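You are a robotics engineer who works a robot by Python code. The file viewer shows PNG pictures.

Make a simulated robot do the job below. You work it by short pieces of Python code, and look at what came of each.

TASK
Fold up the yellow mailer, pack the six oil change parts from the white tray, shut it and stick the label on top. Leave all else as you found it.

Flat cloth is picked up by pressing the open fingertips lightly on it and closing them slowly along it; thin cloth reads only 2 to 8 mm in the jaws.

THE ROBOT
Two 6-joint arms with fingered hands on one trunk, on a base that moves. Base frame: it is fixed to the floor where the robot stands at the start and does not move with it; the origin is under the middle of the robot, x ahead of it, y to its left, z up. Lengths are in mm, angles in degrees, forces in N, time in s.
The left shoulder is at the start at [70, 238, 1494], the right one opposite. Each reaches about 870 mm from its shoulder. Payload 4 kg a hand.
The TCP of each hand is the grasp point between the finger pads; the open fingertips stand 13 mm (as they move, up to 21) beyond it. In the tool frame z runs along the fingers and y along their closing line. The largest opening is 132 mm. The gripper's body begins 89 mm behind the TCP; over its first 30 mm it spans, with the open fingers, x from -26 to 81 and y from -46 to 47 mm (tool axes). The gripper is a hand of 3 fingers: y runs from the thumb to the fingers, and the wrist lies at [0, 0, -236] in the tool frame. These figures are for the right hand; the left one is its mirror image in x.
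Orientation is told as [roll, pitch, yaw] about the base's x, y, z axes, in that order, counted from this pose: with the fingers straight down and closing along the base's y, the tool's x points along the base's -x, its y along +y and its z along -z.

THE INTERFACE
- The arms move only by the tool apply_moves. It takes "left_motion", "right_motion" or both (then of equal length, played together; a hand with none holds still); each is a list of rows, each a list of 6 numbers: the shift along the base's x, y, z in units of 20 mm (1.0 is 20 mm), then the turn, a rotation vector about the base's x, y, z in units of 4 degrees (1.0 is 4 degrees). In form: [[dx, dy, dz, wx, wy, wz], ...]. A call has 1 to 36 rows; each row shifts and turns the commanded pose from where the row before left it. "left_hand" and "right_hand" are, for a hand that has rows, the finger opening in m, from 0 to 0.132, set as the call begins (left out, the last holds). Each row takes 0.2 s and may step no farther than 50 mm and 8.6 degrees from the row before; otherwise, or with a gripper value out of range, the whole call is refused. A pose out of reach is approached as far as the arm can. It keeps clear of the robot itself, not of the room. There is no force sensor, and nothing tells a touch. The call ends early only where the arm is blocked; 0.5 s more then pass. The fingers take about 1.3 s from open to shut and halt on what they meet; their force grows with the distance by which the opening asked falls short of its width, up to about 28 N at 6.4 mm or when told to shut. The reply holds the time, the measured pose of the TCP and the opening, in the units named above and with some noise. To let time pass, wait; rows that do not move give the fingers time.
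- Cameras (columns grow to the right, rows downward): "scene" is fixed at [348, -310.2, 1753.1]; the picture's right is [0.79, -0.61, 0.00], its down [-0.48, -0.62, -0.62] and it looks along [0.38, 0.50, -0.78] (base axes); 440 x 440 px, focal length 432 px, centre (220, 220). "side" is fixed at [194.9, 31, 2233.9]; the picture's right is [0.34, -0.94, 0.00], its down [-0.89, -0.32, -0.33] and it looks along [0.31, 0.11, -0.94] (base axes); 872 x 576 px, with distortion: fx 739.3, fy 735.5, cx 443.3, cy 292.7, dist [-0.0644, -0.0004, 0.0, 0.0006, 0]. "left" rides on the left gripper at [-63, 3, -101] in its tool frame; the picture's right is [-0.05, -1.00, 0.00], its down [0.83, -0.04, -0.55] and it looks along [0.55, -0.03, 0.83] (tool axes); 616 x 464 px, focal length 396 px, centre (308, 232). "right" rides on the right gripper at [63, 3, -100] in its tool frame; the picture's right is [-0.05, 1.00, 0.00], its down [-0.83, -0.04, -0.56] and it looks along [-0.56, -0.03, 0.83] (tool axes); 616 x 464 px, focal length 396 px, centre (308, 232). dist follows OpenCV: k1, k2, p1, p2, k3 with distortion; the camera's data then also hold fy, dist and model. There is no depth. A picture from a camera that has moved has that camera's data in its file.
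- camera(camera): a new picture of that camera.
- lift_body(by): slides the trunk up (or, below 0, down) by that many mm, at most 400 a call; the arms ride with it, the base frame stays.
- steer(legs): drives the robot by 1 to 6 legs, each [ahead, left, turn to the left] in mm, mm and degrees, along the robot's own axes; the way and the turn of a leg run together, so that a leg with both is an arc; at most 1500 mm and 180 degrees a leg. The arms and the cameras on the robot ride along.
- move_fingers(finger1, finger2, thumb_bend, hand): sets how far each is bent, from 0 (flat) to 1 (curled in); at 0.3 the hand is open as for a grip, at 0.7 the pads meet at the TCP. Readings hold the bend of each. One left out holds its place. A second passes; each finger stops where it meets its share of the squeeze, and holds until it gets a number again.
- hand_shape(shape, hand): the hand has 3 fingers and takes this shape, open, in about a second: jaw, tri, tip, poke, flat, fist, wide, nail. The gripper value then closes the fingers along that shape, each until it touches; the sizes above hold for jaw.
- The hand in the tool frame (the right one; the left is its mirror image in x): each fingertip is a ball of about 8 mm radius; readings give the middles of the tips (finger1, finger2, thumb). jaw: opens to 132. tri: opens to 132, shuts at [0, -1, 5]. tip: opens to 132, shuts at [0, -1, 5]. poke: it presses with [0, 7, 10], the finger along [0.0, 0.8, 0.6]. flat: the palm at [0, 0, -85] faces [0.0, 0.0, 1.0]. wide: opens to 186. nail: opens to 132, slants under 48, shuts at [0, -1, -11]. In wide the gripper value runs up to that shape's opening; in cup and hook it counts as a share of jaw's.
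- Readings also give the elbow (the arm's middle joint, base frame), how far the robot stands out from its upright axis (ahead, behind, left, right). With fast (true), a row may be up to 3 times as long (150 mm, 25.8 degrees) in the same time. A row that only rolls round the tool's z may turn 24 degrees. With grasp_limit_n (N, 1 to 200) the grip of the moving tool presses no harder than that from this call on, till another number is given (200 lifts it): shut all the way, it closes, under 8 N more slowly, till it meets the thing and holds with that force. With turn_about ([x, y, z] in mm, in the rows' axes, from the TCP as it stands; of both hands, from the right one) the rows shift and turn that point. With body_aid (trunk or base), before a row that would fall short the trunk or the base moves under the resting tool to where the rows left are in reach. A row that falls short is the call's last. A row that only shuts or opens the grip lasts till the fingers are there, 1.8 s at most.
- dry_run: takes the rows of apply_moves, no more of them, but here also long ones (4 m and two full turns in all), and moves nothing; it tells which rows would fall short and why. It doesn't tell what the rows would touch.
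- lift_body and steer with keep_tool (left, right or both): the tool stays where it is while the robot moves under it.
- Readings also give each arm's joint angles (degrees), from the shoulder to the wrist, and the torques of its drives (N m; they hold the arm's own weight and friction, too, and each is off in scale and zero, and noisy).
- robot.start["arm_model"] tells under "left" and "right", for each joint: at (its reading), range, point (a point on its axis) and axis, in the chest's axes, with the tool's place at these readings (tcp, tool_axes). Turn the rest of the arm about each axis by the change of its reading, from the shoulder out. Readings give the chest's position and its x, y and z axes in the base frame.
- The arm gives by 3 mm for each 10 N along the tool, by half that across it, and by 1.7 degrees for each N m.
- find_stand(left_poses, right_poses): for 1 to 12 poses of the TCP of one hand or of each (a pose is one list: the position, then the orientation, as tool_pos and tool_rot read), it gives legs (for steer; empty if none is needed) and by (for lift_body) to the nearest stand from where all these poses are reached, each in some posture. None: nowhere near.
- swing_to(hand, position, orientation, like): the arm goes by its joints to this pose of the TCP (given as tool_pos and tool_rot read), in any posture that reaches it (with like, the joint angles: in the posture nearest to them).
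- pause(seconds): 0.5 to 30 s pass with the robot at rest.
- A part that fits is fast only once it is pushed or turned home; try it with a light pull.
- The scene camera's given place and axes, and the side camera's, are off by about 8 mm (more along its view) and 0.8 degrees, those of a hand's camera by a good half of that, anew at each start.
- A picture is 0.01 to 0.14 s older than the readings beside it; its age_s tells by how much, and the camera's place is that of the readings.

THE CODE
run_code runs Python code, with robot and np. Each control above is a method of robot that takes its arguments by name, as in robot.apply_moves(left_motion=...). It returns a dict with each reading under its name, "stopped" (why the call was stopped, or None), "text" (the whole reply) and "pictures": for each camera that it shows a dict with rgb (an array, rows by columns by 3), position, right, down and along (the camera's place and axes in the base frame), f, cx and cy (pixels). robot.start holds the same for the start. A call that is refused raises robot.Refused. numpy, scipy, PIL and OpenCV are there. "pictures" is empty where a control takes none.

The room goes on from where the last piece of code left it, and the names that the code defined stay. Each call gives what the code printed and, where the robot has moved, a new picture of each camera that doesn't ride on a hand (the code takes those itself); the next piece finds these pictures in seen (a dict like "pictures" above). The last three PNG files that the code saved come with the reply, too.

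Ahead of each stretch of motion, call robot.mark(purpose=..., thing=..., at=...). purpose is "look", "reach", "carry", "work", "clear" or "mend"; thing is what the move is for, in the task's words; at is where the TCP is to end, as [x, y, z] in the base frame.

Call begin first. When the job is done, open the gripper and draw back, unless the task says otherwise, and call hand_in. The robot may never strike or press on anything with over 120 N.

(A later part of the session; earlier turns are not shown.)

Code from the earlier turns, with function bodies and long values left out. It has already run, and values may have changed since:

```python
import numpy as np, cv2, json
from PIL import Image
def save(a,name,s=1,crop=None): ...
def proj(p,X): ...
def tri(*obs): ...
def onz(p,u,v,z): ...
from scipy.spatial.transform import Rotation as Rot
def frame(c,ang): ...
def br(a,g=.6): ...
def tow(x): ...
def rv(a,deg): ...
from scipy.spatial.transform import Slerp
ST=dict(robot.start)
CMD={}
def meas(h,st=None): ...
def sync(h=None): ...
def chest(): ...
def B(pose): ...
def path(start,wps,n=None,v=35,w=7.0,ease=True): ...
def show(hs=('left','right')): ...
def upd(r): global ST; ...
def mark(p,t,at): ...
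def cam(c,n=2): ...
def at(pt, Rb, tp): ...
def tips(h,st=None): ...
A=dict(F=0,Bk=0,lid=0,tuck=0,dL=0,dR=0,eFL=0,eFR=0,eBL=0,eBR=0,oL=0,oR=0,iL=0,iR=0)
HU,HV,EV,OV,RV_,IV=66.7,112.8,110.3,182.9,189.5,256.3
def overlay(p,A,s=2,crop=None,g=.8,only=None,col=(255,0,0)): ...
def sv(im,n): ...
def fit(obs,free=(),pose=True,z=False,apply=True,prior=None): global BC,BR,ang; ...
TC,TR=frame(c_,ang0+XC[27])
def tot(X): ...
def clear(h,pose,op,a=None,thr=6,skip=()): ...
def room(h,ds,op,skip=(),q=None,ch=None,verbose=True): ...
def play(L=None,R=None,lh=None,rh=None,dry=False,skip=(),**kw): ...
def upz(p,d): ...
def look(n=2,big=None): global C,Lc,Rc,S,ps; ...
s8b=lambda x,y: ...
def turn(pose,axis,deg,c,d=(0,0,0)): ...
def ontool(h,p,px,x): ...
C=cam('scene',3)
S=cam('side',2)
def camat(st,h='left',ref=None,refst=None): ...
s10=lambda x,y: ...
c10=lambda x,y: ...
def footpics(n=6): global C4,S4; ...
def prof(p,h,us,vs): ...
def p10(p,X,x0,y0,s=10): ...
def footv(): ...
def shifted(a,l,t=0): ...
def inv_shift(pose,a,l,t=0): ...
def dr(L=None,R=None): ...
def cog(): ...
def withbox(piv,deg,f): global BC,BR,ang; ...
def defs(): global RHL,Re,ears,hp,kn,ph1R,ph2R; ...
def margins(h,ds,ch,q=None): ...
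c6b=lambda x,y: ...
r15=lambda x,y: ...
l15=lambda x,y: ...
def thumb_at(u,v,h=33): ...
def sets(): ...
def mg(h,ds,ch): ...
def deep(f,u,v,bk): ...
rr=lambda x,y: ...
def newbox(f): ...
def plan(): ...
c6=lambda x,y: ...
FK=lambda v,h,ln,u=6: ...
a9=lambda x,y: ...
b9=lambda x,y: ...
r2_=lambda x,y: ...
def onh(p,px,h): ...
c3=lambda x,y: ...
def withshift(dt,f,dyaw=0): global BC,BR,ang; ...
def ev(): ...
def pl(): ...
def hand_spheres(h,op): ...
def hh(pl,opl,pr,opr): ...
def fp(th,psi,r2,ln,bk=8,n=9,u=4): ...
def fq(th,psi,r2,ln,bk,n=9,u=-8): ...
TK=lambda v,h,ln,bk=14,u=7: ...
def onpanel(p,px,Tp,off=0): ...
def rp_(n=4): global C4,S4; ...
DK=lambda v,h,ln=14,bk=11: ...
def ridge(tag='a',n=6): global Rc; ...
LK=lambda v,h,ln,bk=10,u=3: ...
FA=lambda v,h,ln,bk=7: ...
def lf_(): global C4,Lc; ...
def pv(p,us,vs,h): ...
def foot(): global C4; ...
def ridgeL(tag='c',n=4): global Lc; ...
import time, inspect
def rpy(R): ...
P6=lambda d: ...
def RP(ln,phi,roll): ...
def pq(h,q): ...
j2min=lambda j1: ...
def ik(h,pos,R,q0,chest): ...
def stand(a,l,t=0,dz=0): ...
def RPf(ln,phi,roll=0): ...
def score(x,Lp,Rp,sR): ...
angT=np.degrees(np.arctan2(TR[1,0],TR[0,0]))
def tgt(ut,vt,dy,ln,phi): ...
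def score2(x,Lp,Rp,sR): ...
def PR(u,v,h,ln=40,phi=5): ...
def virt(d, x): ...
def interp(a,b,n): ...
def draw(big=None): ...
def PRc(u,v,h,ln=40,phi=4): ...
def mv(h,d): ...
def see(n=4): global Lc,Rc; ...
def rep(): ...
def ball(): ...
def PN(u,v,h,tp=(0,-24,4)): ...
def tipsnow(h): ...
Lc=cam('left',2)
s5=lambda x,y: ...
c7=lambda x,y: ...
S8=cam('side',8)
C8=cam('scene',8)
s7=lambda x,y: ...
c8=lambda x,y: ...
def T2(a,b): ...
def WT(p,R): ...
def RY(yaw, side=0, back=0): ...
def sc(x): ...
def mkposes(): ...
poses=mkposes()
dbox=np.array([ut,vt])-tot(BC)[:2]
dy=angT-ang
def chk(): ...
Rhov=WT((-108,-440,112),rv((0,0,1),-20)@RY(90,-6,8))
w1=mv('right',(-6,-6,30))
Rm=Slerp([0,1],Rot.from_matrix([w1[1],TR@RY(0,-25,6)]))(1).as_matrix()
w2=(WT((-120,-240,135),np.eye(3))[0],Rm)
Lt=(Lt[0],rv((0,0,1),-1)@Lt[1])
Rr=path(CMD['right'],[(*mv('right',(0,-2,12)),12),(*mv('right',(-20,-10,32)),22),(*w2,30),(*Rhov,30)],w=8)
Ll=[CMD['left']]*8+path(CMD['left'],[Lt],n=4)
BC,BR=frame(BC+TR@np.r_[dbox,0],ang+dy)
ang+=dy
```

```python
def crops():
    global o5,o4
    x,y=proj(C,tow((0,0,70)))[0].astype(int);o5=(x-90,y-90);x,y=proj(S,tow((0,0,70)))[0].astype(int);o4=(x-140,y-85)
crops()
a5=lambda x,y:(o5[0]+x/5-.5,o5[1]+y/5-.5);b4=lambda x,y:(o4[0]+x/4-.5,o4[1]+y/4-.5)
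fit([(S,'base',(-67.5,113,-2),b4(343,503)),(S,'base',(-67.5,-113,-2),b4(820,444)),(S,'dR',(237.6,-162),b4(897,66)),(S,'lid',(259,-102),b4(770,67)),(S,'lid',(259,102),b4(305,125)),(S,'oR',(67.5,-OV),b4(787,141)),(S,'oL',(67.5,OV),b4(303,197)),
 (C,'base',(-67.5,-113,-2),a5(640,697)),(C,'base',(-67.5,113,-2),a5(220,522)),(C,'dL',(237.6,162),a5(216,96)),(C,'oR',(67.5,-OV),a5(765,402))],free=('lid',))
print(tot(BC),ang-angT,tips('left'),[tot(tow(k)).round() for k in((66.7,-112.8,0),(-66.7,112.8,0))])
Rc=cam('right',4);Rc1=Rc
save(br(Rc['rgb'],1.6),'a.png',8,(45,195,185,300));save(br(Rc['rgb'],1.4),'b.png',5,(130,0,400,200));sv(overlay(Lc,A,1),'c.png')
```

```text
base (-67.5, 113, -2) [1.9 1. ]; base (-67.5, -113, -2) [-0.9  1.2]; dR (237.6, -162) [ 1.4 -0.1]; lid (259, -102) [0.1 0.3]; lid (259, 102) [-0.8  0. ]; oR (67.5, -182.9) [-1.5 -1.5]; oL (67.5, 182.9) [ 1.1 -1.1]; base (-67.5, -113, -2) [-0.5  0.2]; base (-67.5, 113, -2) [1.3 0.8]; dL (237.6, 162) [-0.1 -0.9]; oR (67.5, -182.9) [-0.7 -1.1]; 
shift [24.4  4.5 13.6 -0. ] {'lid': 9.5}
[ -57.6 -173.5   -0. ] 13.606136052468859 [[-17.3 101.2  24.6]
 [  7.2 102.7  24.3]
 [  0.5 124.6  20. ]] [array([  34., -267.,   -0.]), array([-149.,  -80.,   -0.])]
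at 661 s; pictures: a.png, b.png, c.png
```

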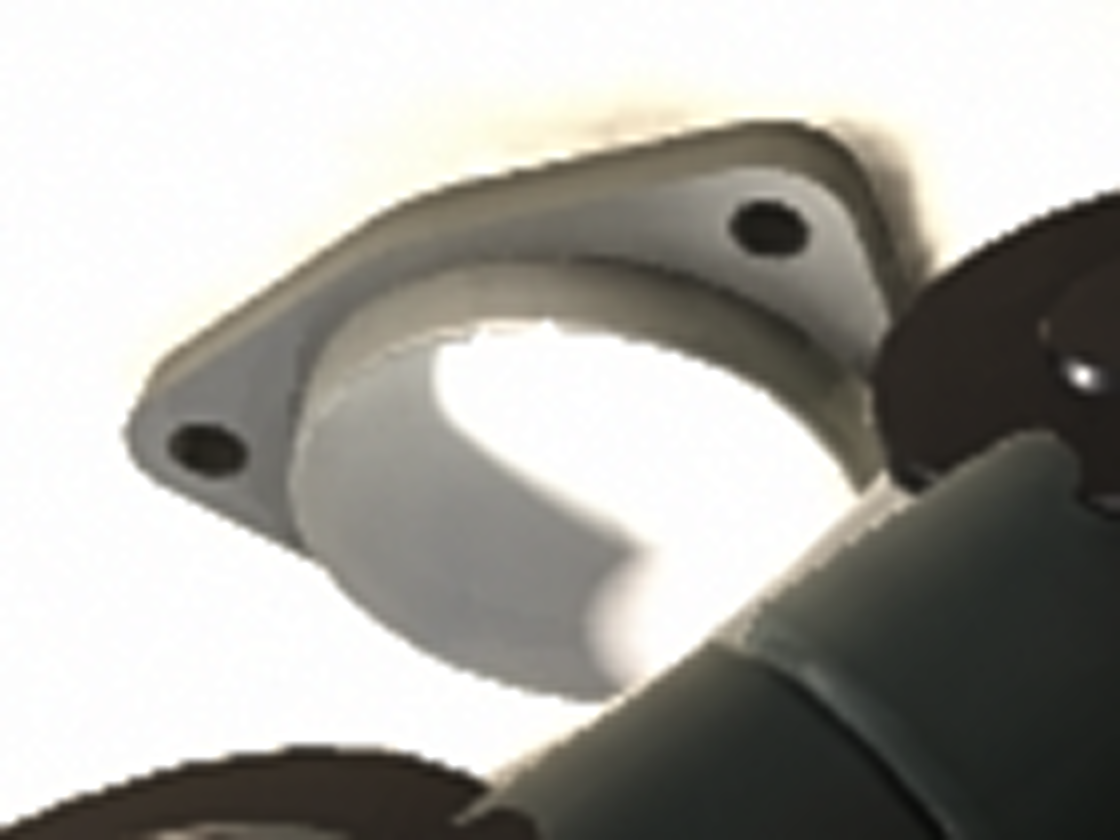

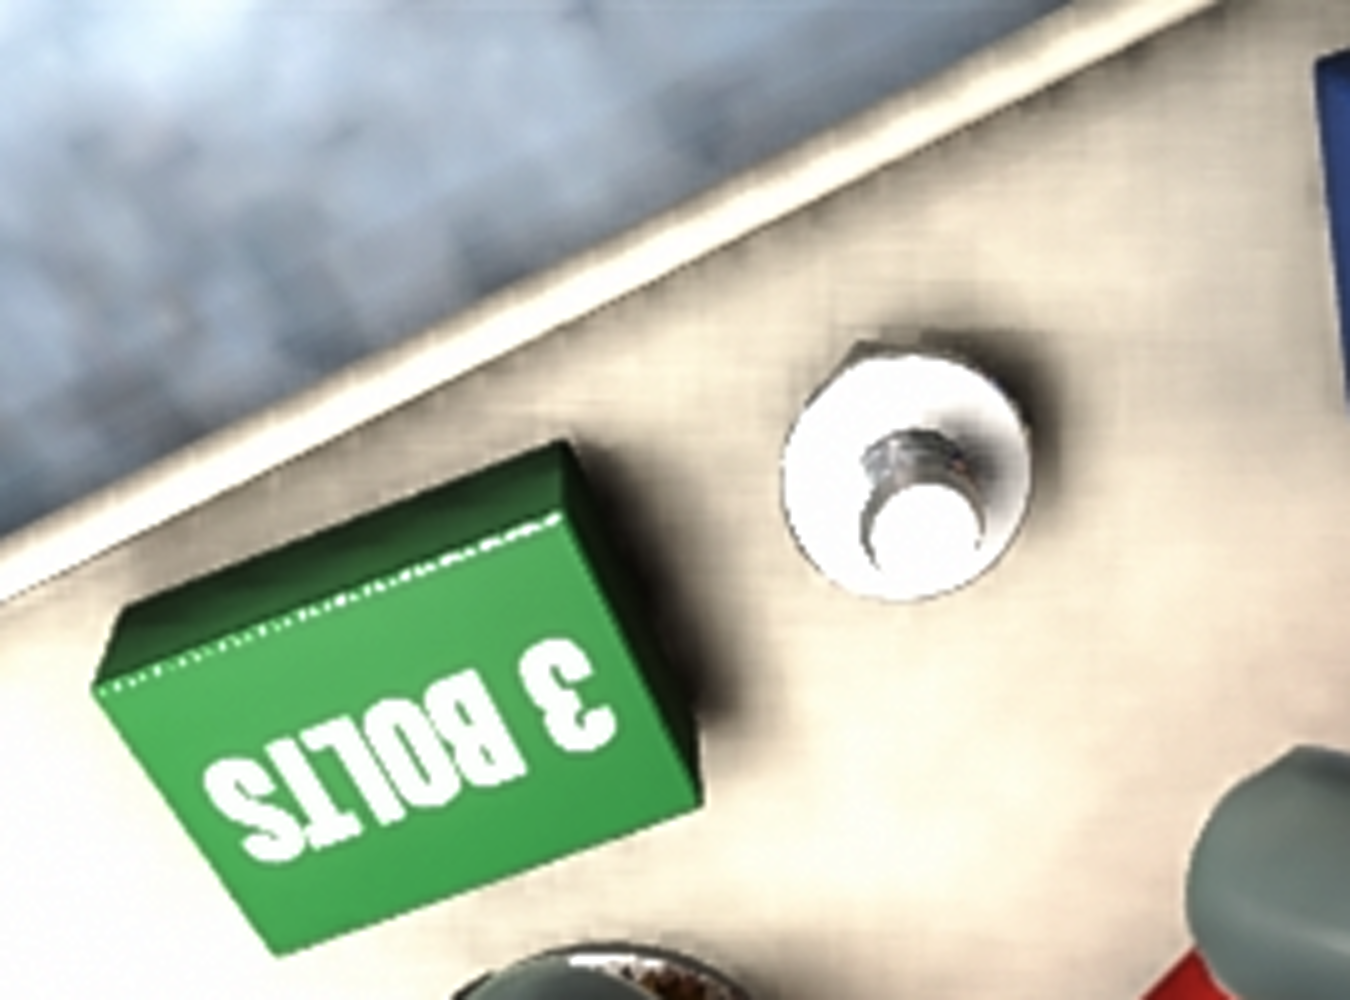

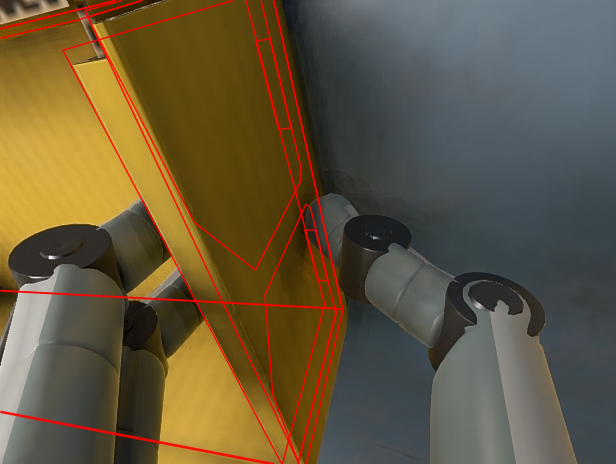

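```python
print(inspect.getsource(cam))
pa=lambda x,y:(45+x/8-.5,195+y/8-.5);pb=lambda x,y:(130+x/5-.5,y/5-.5)
ot=lambda P,px,h:tot(onz(P,px[0],px[1],TC[2]+h))
def hgt(P,pb_,pt_,h0=-1):
    X=ot(P,pb_,h0);hs=np.arange(0,45,.1);e=[np.linalg.norm(proj(P,TC+TR@np.r_[X[:2],h])[0]-pt_) for h in hs];return X.round(1),round(hs[np.argmin(e)],1),round(min(e),1)
print('cam',tot(Rc['position']))
print('bolts',hgt(Rc,pb(565,440),pb(565,516)),hgt(Rc,pb(122,608),pb(92,690)),[ot(Rc,pb(*p),19).round(1) for p in((565,516),(92,690),(278,958),(704,803))])
for nm,px,sp,cp_ in(('plug flange',pb(906,477),(436,495),(384,466)),('plug top',pb(925,540),(435,478),(384,437)),('hole FL',pa(768,229),(883,440),(823,659)),('hole FR',pa(207,449),(1066,466),(985,782))):
    X,e=tri((Rc,*px),(S8,*s7(*sp)),(C8,*c8(*cp_)));print(nm,tot(X).round(1),np.round(e,1))
print('flange dia',np.linalg.norm(ot(Rc,pb(781,477),9)-ot(Rc,pb(1032,477),9)),[ot(Rc,pb(906,477),h).round(1) for h in(7,9,11)],'hex corner',ot(Rc,pb(858,342),-1))
print('shank',hgt(Rc,pb(906,477),pb(925,540),9))
print('cover flange',hgt(Rc,pa(790,120),pa(770,168)),'boss',hgt(Rc,pa(560,260),pa(535,322),3.5),[ot(Rc,pa(*p),3.5).round(1) for p in((768,229),(207,449))])
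g=[(1011-616,12),(1137-616,0),(1132-616,66),(1028-616,98)];print('grease',[ot(Rc,p,19).round(1) for p in g],'gasket',[ot(Rc,p,23).round(1) for p in((1137-616,138),(1092-616,97),(952-616,221),(962-616,247))])
```

```text
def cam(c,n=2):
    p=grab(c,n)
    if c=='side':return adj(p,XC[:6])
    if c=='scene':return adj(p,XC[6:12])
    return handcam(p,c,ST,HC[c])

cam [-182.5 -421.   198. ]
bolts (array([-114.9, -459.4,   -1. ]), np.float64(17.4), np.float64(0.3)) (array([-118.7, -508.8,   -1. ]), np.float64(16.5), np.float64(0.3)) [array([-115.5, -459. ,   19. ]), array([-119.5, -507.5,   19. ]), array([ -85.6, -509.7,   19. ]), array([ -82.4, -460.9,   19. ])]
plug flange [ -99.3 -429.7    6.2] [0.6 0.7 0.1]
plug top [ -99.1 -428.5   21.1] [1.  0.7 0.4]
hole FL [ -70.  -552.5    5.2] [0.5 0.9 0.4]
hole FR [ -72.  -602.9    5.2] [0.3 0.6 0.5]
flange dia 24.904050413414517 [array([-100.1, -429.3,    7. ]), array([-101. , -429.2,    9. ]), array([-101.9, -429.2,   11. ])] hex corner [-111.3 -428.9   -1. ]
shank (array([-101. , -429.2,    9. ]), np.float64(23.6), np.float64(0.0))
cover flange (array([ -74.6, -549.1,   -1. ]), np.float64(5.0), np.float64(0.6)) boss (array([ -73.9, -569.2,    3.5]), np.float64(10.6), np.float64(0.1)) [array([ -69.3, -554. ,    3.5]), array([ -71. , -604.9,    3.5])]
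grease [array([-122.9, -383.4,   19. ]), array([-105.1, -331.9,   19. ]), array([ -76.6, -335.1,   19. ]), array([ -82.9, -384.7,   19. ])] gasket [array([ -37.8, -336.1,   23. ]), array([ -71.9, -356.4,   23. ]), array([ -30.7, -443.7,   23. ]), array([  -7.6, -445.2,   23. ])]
at 661 s; pictures: none, as the robot has not moved
```

```python
piv=(0,112,24)
L1=turn(CMD['left'],(0,0,1),-4,piv,(-12,2,0))
L2=(L1[0]+BR@[0,-1,0],L1[1]);L3=upz(L2,62);L4=(L3[0]+BR@[-30,45,45],rv(BR[:,1],-10)@L1[1])
mark('carry','mailer',L1[0])
play(L=path(CMD['left'],[(*L1,5)]))
mark('clear','mailer',L4[0])
print(margins('left',[L3,L4],chest()))
play(L=[L1]*3+path(L1,[(*upz(L2,20),12),(*L3,22),(*L4,30)]),lh=36)
BC,BR=frame(turn((BC,BR),(0,0,1),-4,piv,(-12,2,0))[0],ang-4);ang-=4
show();look(3)
```

```text
[np.float64(0.3), -39]
left rows 10 ik err 38.5 margin -6 maxstep 14 end q [  31.  -19.    0.   89.   -6. -104.  -91.] [(7, 15), (8, 31), (9, 39)]
left hand would fall short: row 8, 9, 10 (row 8: the arm would meet the robot's body; short by 15.0 mm and 2.0 degrees; no clear posture reaches the last pose from here; it does with the base -100.0 mm ahead and 0.0 to the left; it does with the tool turned by [-14.0, -2.0, -4.0] degrees about the base axes; with body_aid the robot looks for a place from which the rows are in reach)

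Traceback (most recent call last):
  File "code378", line 8, in <module>
    play(L=[L1]*3+path(L1,[(*upz(L2,20),12),(*L3,22),(*L4,30)]),lh=36)
    ~~~~^^^^^^^^^^^^^^^^^^^^^^^^^^^^^^^^^^^^^^^^^^^^^^^^^^^^^^^^^^^^^^
  File "code51", line 25, in play
    return _play2(L,R,lh,rh,dry,**kw)
  File "code22", line 17, in play
    if not ok: raise RuntimeError('out of reach, not moved')
               ^^^^^^^^^^^^^^^^^^^^^^^^^^^^^^^^^^^^^^^^^^^^^
RuntimeError: out of reach, not moved
at 663 s; pictures: scene, side
```

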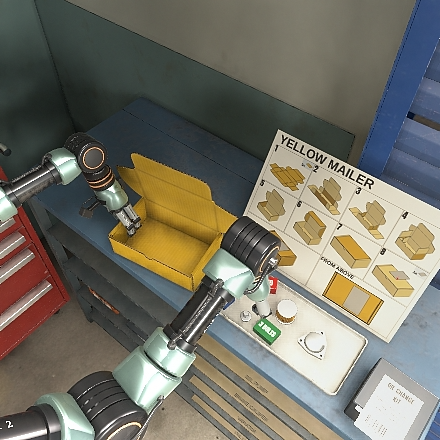

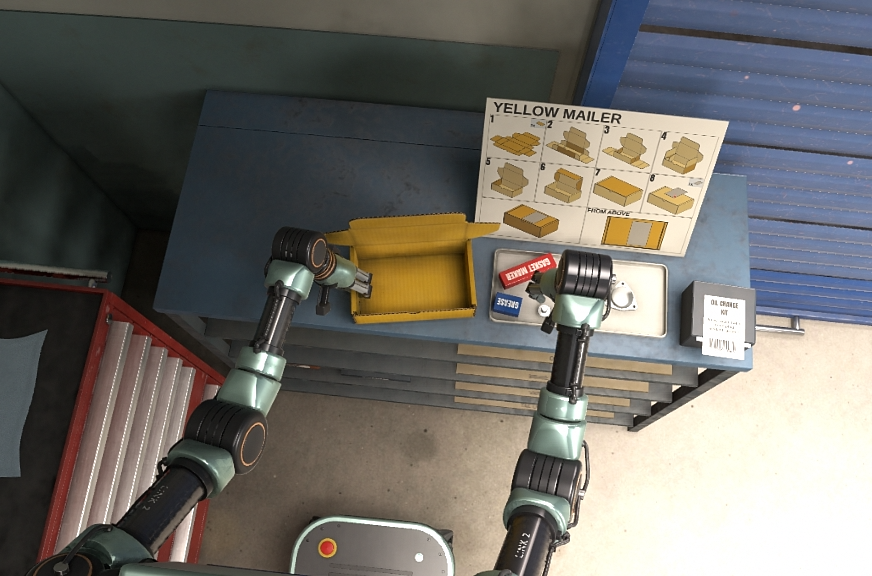

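```python
BC,BR=frame(turn((BC,BR),(0,0,1),-4,piv,(-12,2,0))[0],ang-4);ang-=4
Ro=lambda a:rv(BR[:,0],-a)@L1[1]
L2=(L1[0]+BR@[0,-1,20],Ro(1));L3=(L1[0]+BR@[0,0,64],Ro(6));L4=(L1[0]+BR@[0,45,100],Ro(6))
Ll=[L1]*3+path(L1,[(*L2,12),(*L3,22),(*L4,30)])
print(margins('left',Ll,chest()),[clear('left',d,36,thr=3) for d in Ll])
play(L=Ll,lh=36)
show();look(3)
```

```text
[np.float64(1.3), np.float64(1.3), np.float64(1.3), np.float64(1.2), np.float64(1.1), np.float64(1.3), np.float64(1.8), np.float64(3.1), np.float64(5.1), np.float64(6.3)] [['iL:A2 2'], ['iL:A2 2'], ['iL:A2 2'], ['iL:A2 3'], ['iL:A2 3'], [], [], [], [], []]
left box pos [ -0.  158.1 127.9] meas-cmd [ 1.5 -0.7  2.2] rot dev [-0.1  0.2  0. ] w 35.5 wide q [41.9, -9.5, 0.0, 70.4, 12.7, -104.2, -85.1] tq [15.7, -1.47, -0.01, 5.92, 0.33, -0.07, -0.02]
right box pos [ -73.2 -253.2  111.9] meas-cmd [ 1.1  2.  -0.1] rot dev [-0.  -0.2 -0.1] w 27.7 wide q [37.1, 15.2, 0.0, 76.9, 16.7, -104.6, -72.1] tq [14.57, 3.59, -0.1, 5.28, -0.1, 0.22, 0.0]
at 666 s; pictures: scene, side, a.png, b.png, c.png
```

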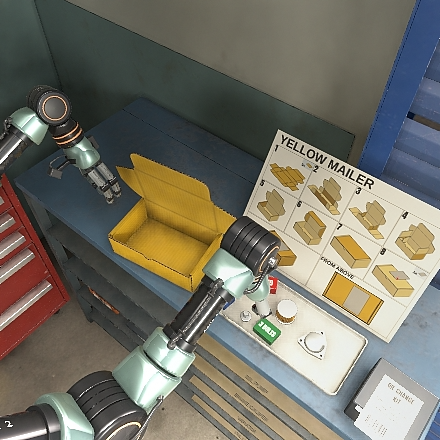

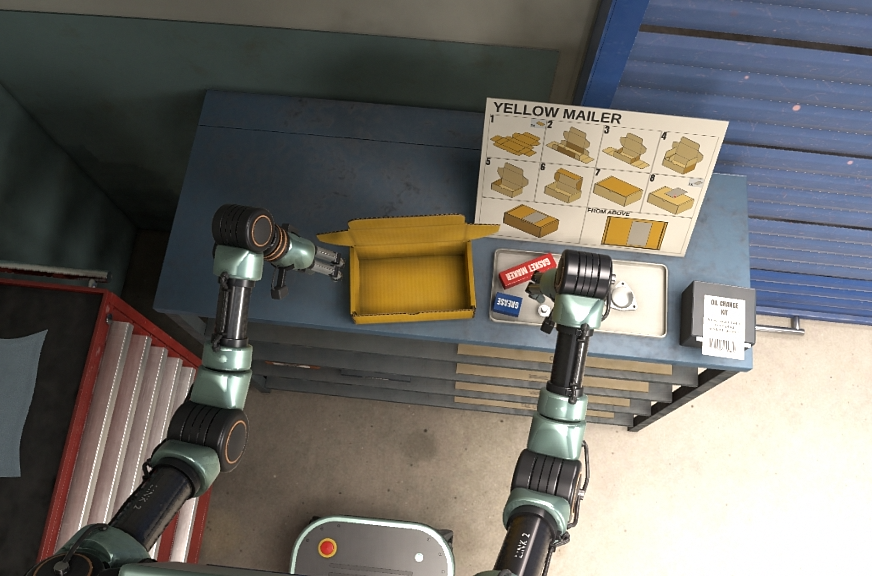

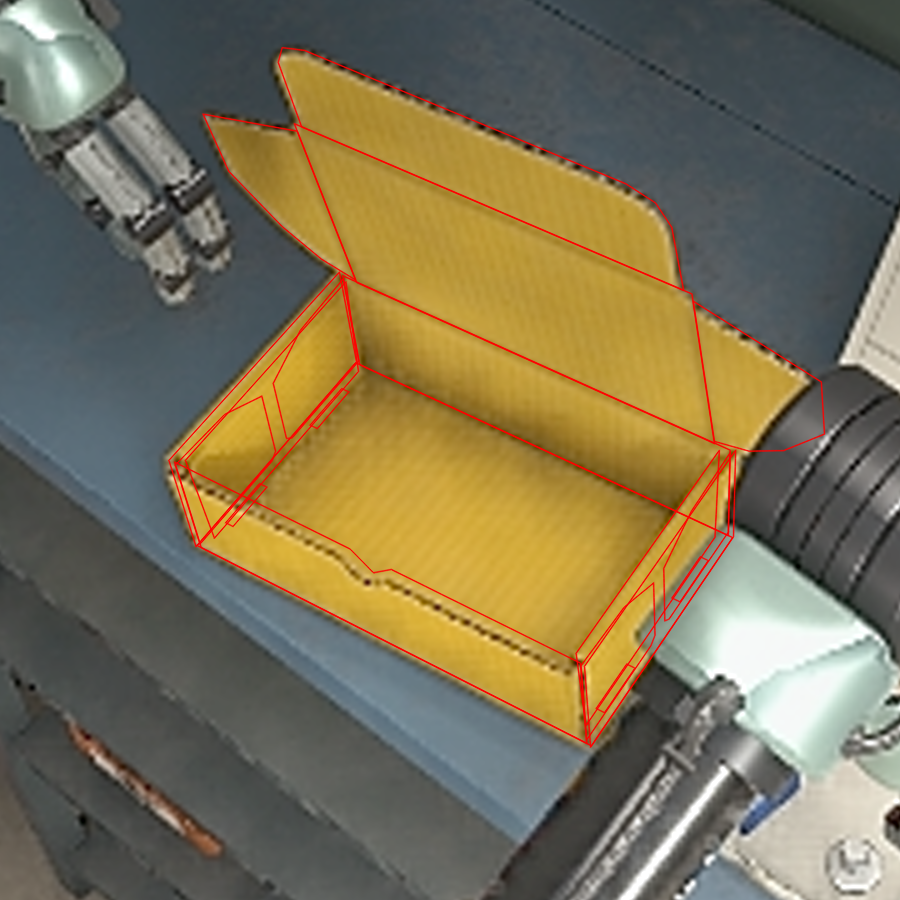

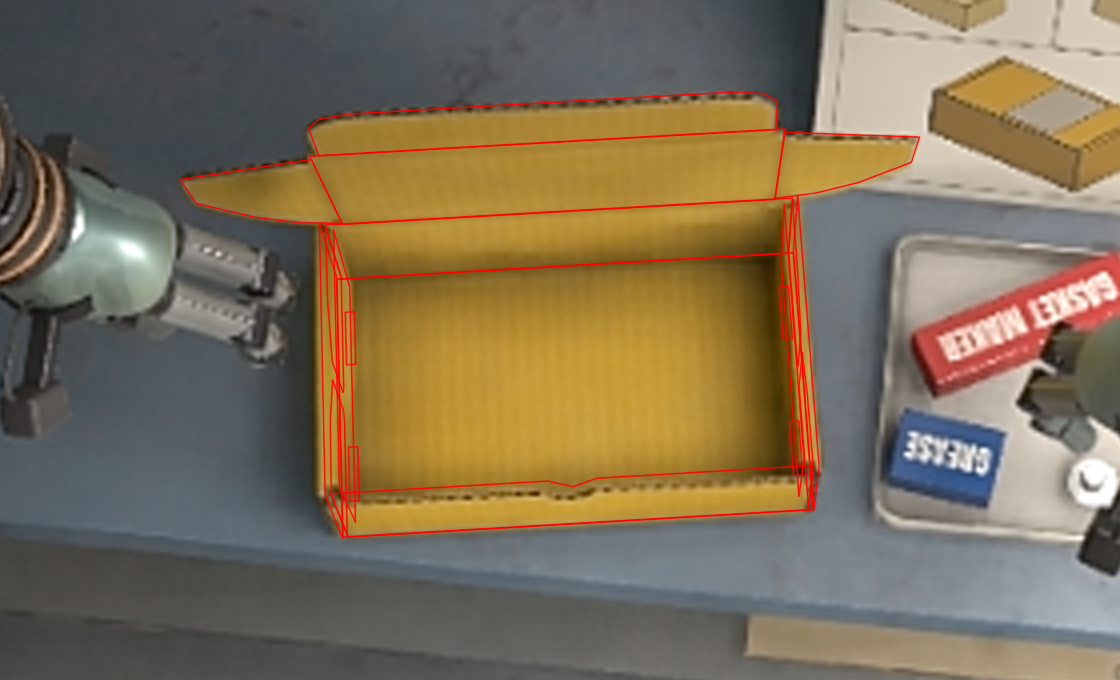

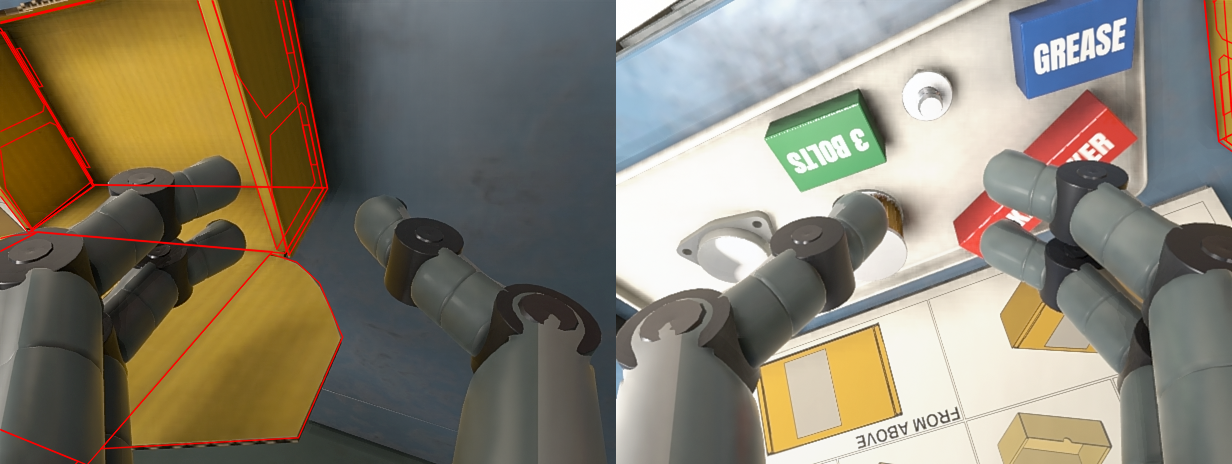

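```python
Lc=cam('left',5);save(br(Lc['rgb'],.7),'a.png',5,(0,0,260,240));C4=cam('scene',8);save(br(C4['rgb'],.8),'b.png',12,(105,195,185,265))
A['F']=87.5;BC,BR=frame(tow((0,1,0)),ang);print(tot(BC),ang-angT)
yb=ang-angT
# part: pick point (table), closing yaw at pick (table), place point (box), closing yaw at place (box), side, back, width
PT={'plug':((-99.8,-429.3,8.5),80,(-36,54,9),90,-2,8,25),
'cover':((-56,-578.5,12),58,(31,-21,13),90,0,16,42),
'gasket':((-24,-392,13),29.5,(5,29,14),90,-5,8,27.5),
'bolts':((-100,-484.6,12),-4,(-27,-22,13),90,0,6,33.5),
'grease':((-95.5,-359,13),-6.5,(6,70,14),0,-16,6,33),
'filter':((-38,-494,20),0,(5,-72,21),0,0,7,43)}
def pp(k):
    p,yp,b,yq,sd,bk,w=PT[k];R=RY(yq,sd,bk);tp=(0,0,4.5)
    c=at(b,R,tp);Rp=rv((0,0,1),yp-yq)@R;a=WT(np.array(p)-Rp@tp,Rp);return a,c
def mkposes():
    o=[]
    for k in PT:
        a,c=pp(k);o+=[a,c,(c[0]+BR@[-5,-10,85],c[1])]
    return o
poses=mkposes()
for x in((0,0,10,0),(0,0,13,0),(-15,0,14,0),(0,0,13,60)):
    ch=stand(*x);Q=np.array([ik('right',*p,[30,0,0,70,0,-90,-50],ch)[0] for p in poses]);print(x,sc(x).round(0).reshape(-1,3).tolist(),Q.min(0).round(),Q.max(0).round())
for k in PT:
    a,c=pp(k);w=PT[k][-1]
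    print(k,'place',[c_ for c_ in clear('right',c,w+9,thr=7) if not c_.startswith(('table','e'))],'pick',[c_ for c_ in clear('right',a,w+14,thr=25) if not c_.startswith('table')],room('right',[a],w+14,('tray',),ch=stand(0,0,13,0),verbose=True))
```

```text
[ -77.5 -175.    -0. ] 9.606136052468859
(0, 0, 10, 0) [[24.0, -1.0, -1.0], [15.0, 10.0, 11.0], [13.0, 7.0, 8.0], [19.0, 9.0, 5.0], [25.0, 9.0, 10.0], [10.0, 17.0, 9.0]] [  25.  -13.    0.   42.  -11. -110.  -88.] [ 44.  34.   0.  83.  36. -76.  12.]
(0, 0, 13, 0) [[24.0, 2.0, 3.0], [17.0, 13.0, 15.0], [16.0, 10.0, 10.0], [19.0, 12.0, 4.0], [26.0, 11.0, 11.0], [13.0, 20.0, 7.0]] [  21.   -9.    0.   47.   -8. -111.  -86.] [ 40.  39.   0.  86.  41. -76.  14.]
(-15, 0, 14, 0) [[25.0, 5.0, 6.0], [15.0, 15.0, 17.0], [13.0, 13.0, 11.0], [18.0, 14.0, 5.0], [24.0, 14.0, 13.0], [9.0, 20.0, 9.0]] [  23.   -7.    0.   41.   -6. -110.  -86.] [ 43.  39.   0.  84.  41. -74.  13.]
(0, 0, 13, 60) [[22.0, 3.0, 3.0], [10.0, 13.0, 14.0], [8.0, 11.0, 11.0], [15.0, 12.0, 13.0], [21.0, 12.0, 12.0], [4.0, 16.0, 16.0]] [  21.   -9.    0.   30.   -7. -102.  -86.] [ 44.  35.   0.  80.  38. -65.   9.]
right room {}
plug place ['base:Ttip -1', 'F:A0 1', 'oL:A1 5', 'iL:A1 -4'] pick [] {}
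right room {}
cover place ['base:Atip 2'] pick [] {}
right room {'card': (33, 'Btip', 0)}
gasket place ['base:Ttip 2'] pick ['dR:palm 25'] {}
right room {}
bolts place ['base:Atip 4'] pick [] {}
right room {}
grease place ['base:Ttip 2', 'tuck:wrist 3'] pick [] {}
right room {}
filter place ['lid:A1 7'] pick [] {}
at 666 s; pictures: a.png, b.png
```

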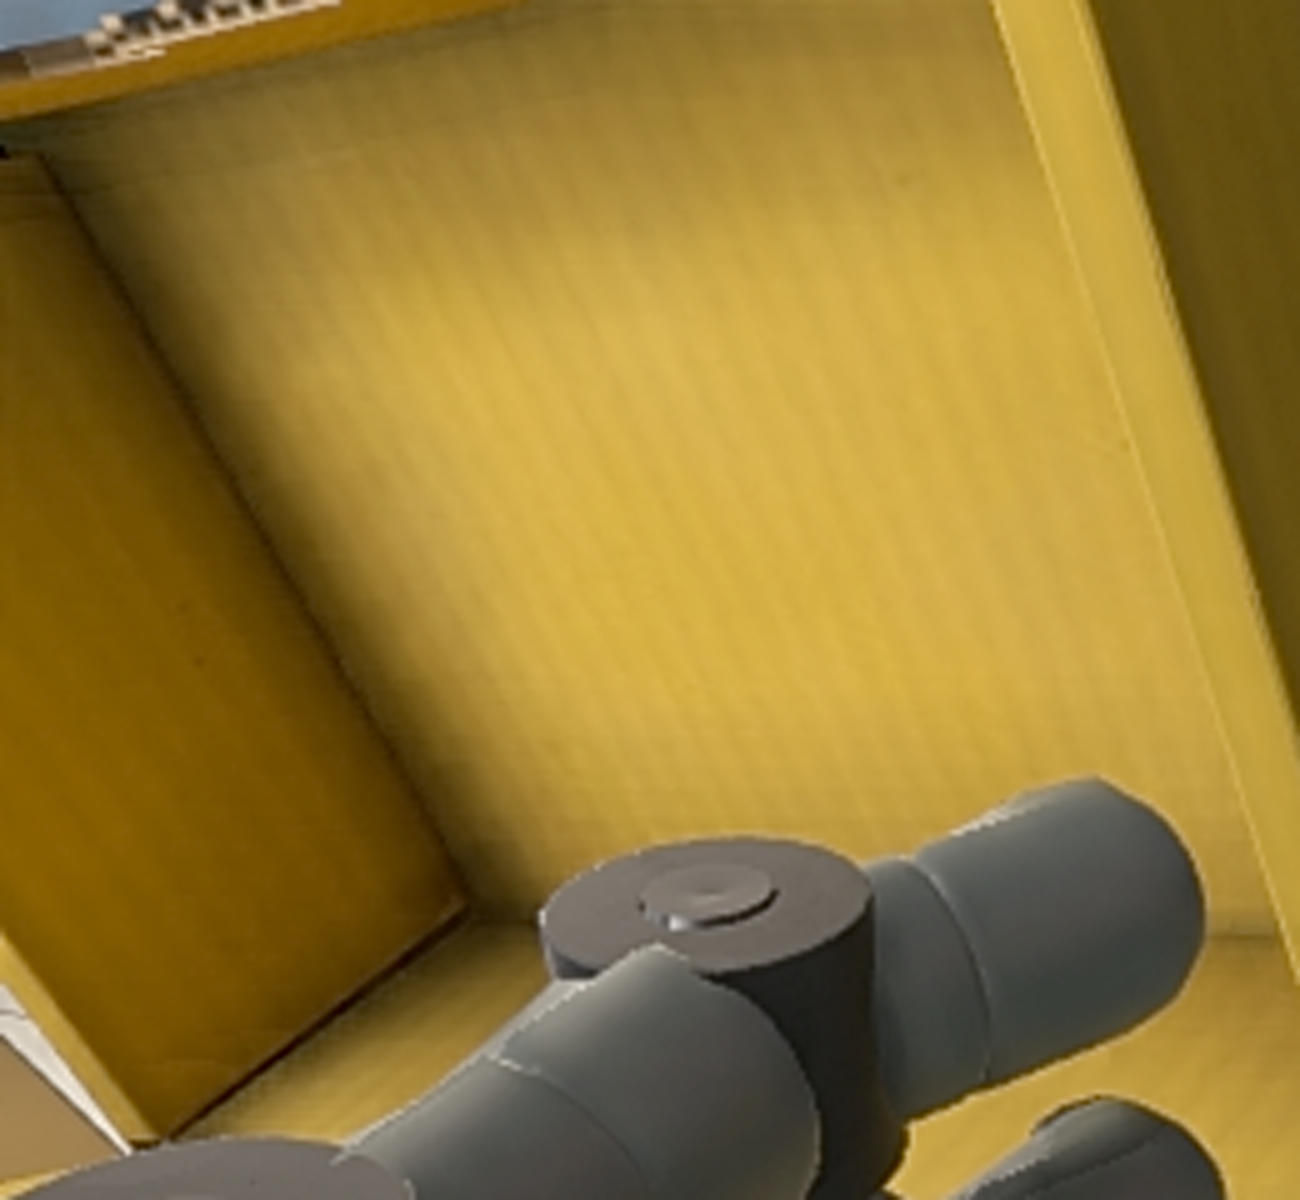

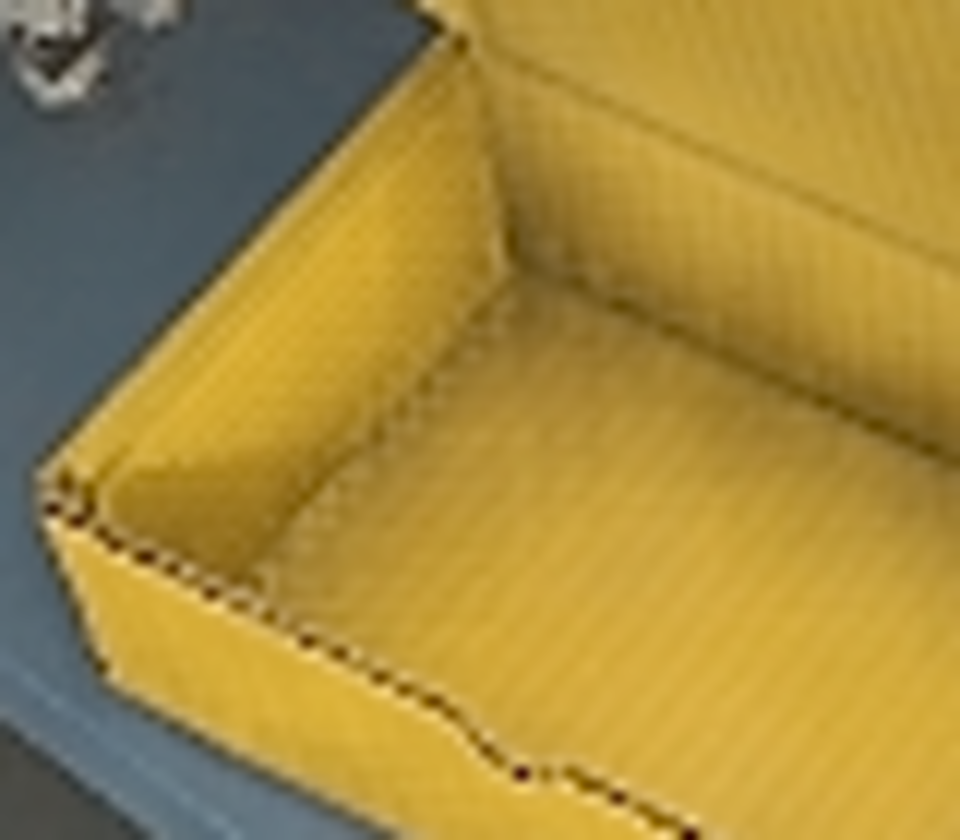

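```python
# part: pick point (table), closing yaw, side, back at pick; place point (box), closing yaw, side, back at place; width
PT={'plug':((-99.8,-429.3,8.3),(82,0,1),(37,-20,10.5),(90,0,13),25),
'cover':((-56,-578.5,12.5),(118.5,0,1),(-21,-27,14),(90,0,3),42),
'gasket':((-24,-392,13),None,(6,24,14.5),(90,-3,8),27.5),
'grease':((-95.5,-359,12.5),None,(5,68,14),(0,-10,7),33),
'bolts':((-100,-484.6,11.5),None,(5,68,31.5),(0,-10,7),33.5),
'filter':((-38,-494,19),None,(5,-73,20.5),(0,0,8),43)}
YP={'gasket':29.5,'grease':-6.5,'bolts':-4,'filter':0}
def pp(k):
    p,op,b,oq,w=PT[k];R=RY(*oq);tp=(0,0,4.5)
    Rp=RY(*op) if op else rv((0,0,1),YP[k]-oq[0])@R
    return WT(np.array(p)-Rp@tp,Rp),at(b,R,tp)
poses=mkposes();print(sc((0,0,9,0)).round(0).reshape(-1,3).tolist())
for k in PT:
    a,c=pp(k);w=PT[k][-1]
    print(k,'place',[c_ for c_ in clear('right',c,w+9,thr=7) if not c_.startswith(('table','e'))],[c_ for z in(20,40,60,80) for c_ in clear('right',upz(c,z),w+9,thr=4)])
mark('reach','drain plug',CMD['right'][0])
r=upd(robot.steer(legs=[[0,0,9]],keep_tool='right'));sync();show();print(r['robot x, y, heading'])
```

```text
[[19.0, 11.0, 12.0], [-6.0, 10.0, 5.0], [10.0, 6.0, 7.0], [23.0, 5.0, 6.0], [20.0, 5.0, 6.0], [10.0, 16.0, 10.0]]
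plug place ['base:Atip -0', 'tuck:wrist 2'] ['tuck:wrist 0', 'tuck:fore 3', 'tuck:fore -1', 'tuck:fore -4']
cover place ['base:Ttip 5'] []
gasket place ['base:Ttip 4'] []
grease place ['base:Ttip 1'] ['lid:A1 3', 'lid:A1 0', 'lid:A1 -3', 'tuck:palm 3']
bolts place [] ['lid:A1 4', 'lid:A1 0', 'lid:A1 -3', 'tuck:palm 3', 'lid:A1 -6', 'tuck:A0 -1']
filter place ['base:Ttip 6'] ['lid:A1 1', 'lid:A1 -2', 'lid:A1 -6', 'tuck:A0 3']
left box pos [ -5.4 259.7 128.3] meas-cmd [0. 0. 0.] rot dev [0. 0. 0.] w 35.5 wide q [41.9, -9.5, 0.0, 70.4, 12.8, -104.2, -85.1] tq [15.81, -2.18, -0.17, 5.89, 0.2, 0.07, -0.01]
right box pos [ -73.7 -252.5  111.1] meas-cmd [0. 0. 0.] rot dev [0. 0. 0.] w 27.7 wide q [26.8, 32.1, 0.0, 86.3, 32.9, -103.5, -62.2] tq [11.9, 8.0, -0.3, 4.44, -0.11, 0.28, -0.01]
[-33.7, 155.4, 23.3]
at 668 s; pictures: scene, side
```

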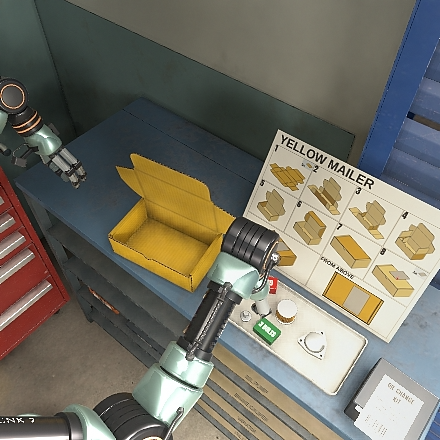

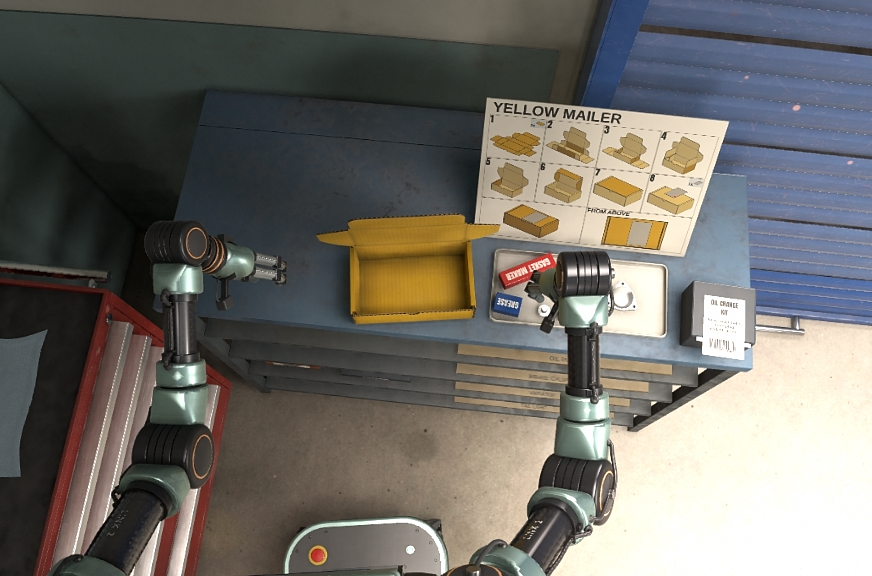

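```python
PT['cover']=((-56,-578.5,11),(-1,0,5),(-21,-27,12.5),(90,-5,2),42)
PT['plug']=((-99.8,-429.3,8.3),(82,0,1),(33,-20,11),(90,0,14),25)
ch=chest()
for k in PT:
    a,c=pp(k);w=PT[k][-1];q,e,m=ik('right',*a,[30,0,0,70,0,-90,-50],ch);print(k,q.round(),round(e,1))
def wayin(k,du=None):
    a,c=pp(k);b=B(c)[0];s={'plug':.28,'cover':0,'gasket':.1}.get(k,.2)
    dv={'grease':-.12,'bolts':-.12}.get(k,0)
    return [(c[0]+BR@[-s*z+(2 if k in('grease','filter') and 10<z<30 else 0),dv*z,z],c[1]) for z in(0,20,40,60,108-b[2])]
for k in PT:
    w=PT[k][-1];print(k,[[c_ for c_ in clear('right',d,w+9,thr=5) if not c_.startswith(('table','e','base'))] for d in wayin(k)],margins('right',wayin(k),ch))
```

```text
plug [ 33.  22.   0.  63.  19. -96. -82.] 0.0
cover [ 58.  32.   0.  14.  19. -72. -22.] 0.0
gasket [ 47.  14.   0.  43.   4. -84. -29.] 0.0
grease [ 27.  20.   0.  73.  26. -92.  12.] 0.0
bolts [ 28.  34.   0.  63.  40. -88.  -0.] 0.0
filter [ 44.  26.   0.  43.  20. -82.  -9.] 0.0
plug [[], [], [], [], []] [np.float64(10.0), np.float64(9.5), np.float64(9.0), np.float64(8.7), np.float64(8.3)]
cover [[], [], [], [], []] [np.float64(12.8), np.float64(12.8), np.float64(12.0), np.float64(8.9), np.float64(4.4)]
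gasket [[], [], [], [], []] [np.float64(6.5), np.float64(6.1), np.float64(5.9), np.float64(5.7), np.float64(5.6)]
grease [[], [], [], [], []] [np.float64(5.4), np.float64(5.2), np.float64(4.7), np.float64(4.6), np.float64(4.5)]
bolts [[], [], [], [], []] [np.float64(5.2), np.float64(4.9), np.float64(4.7), np.float64(4.6), np.float64(4.6)]
filter [[], [], [], [], []] [np.float64(15.7), np.float64(15.8), np.float64(15.7), np.float64(12.2), np.float64(8.2)]
at 668 s; pictures: none, as the robot has not moved
```

```python
PT['cover']=((-59.3,-578.5,11),(-1,0,4.5),(-21,-30,12.5),(90,-4.5,1),42)
PT['plug']=((-99.8,-429.3,8.3),(82,0,1),(33,-25,11),(90,0,14),25)
def tt(h='right'):return tot(meas(h)[0]+np.array(ST[h+'_fingertips'])@meas(h)[1].T)
def offs(h='right'):return meas(h)[0]-CMD[h][0]
def dots(P,pts,name,s=2,gam=1.3,crop=None):
    im=cv2.resize(br(P['rgb'],gam),None,fx=s,fy=s,interpolation=cv2.INTER_CUBIC)
    for X in pts:
        x,y=(proj(P,TC+TR@np.array(X,float))[0]+.5)*s;cv2.drawMarker(im,(int(x),int(y)),(255,0,255),cv2.MARKER_CROSS,12,1)
    if crop:im=im[crop[1]*s:crop[3]*s,crop[0]*s:crop[2]*s]
    Image.fromarray(im).save(name)
a,c=pp('cover');hov=(a[0]+TR@[-4,0,32],a[1])
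Rr=path(CMD['right'],[(a[0]+TR@[-12,15,65],a[1]),(*hov,18)],v=32,w=8)
mark('reach','filter cover',a[0])
play(R=Rr,rh=56,skip=('tray',))
print(tt(),TR.T@offs(),ST['right_joint angles']);Rc=cam('right',3)
dots(Rc,[(-69.8,-553,5),(-71.5,-603.5,5),(-27,-579,5)],'a.png')
```

```text
[[ -25.3 -567.7   46. ]
 [ -26.3 -591.4   46.3]
 [ -98.3 -577.4   41.4]] [1.7 0.1 0.8] [48.0, 34.5, 0.0, 36.0, 23.5, -84.9, -16.4]
at 671 s; pictures: scene, side, a.png
```

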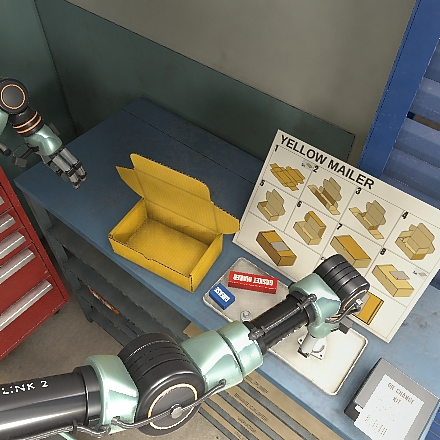

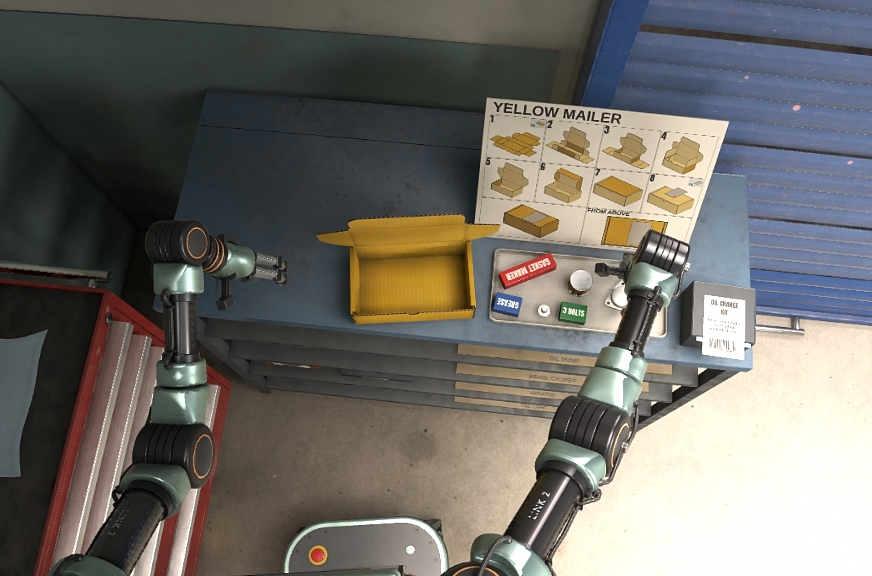

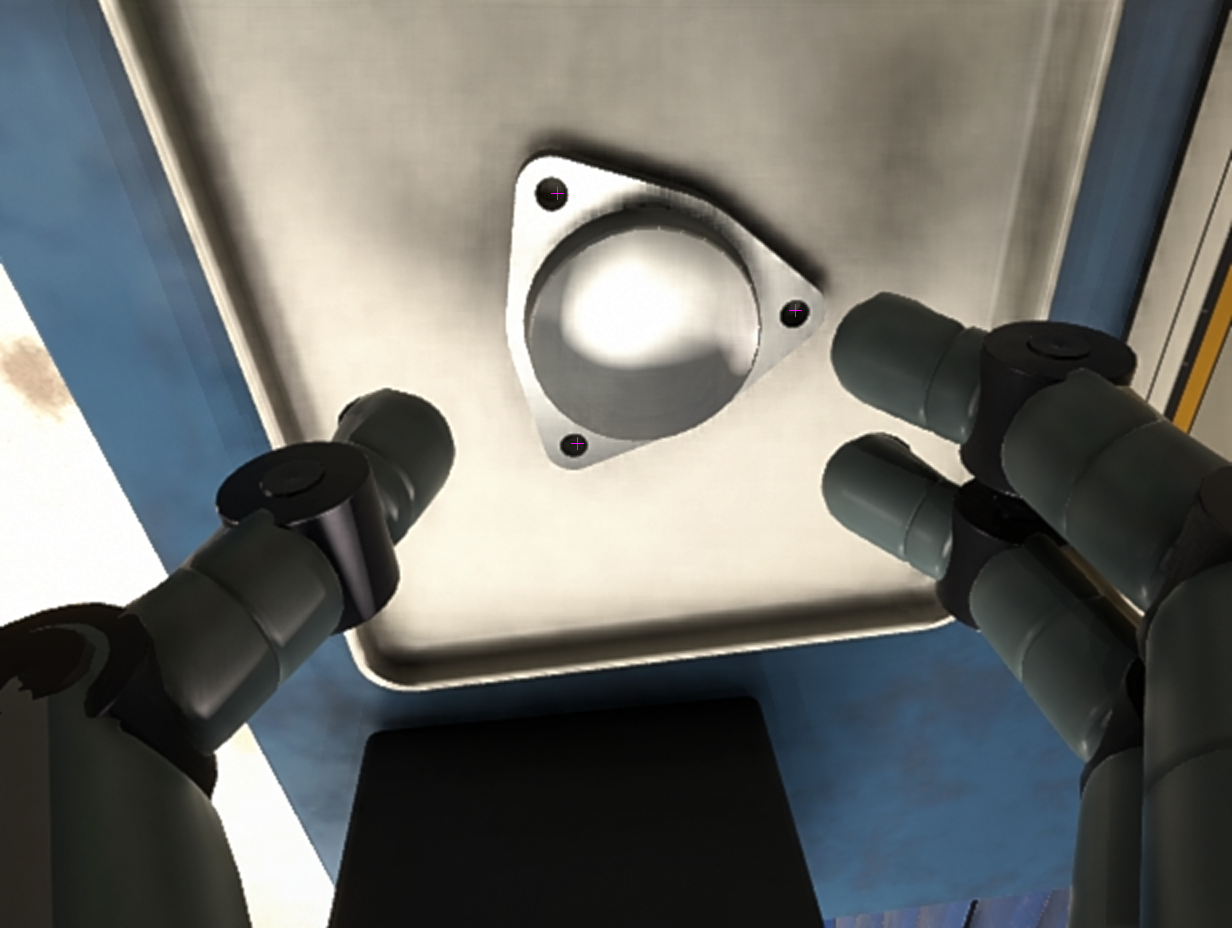

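```python
o=offs();g=(a[0]-o+TR@[-0.5,0,0],a[1])
play(R=path(CMD['right'],[(*g,12)]),skip=('tray',));print(tt())
play(R=[g],rh=0,grasp_limit_n=14,skip=('tray',));print(ST['right_width'],tt())
mark('carry','filter cover',c[0])
play(R=path(g,[(*upz(g,20),8)]),skip=('tray',));print(ST['right_width'],tt())
Rc=cam('right',2);save(br(Rc['rgb'],1.2),'a.png',2)
```

```text
[[ -22.6 -569.7   15.3]
 [ -23.5 -593.4   15.7]
 [ -95.5 -579.6   10.8]]
42.1 [[ -29.9 -568.7   14.4]
 [ -29.7 -593.1   14.4]
 [ -88.2 -579.9   12.4]]
40.6 [[ -31.3 -565.9   32.8]
 [ -31.2 -590.3   32.7]
 [ -89.  -577.7   29.9]]
at 675 s; pictures: scene, side, a.png
```

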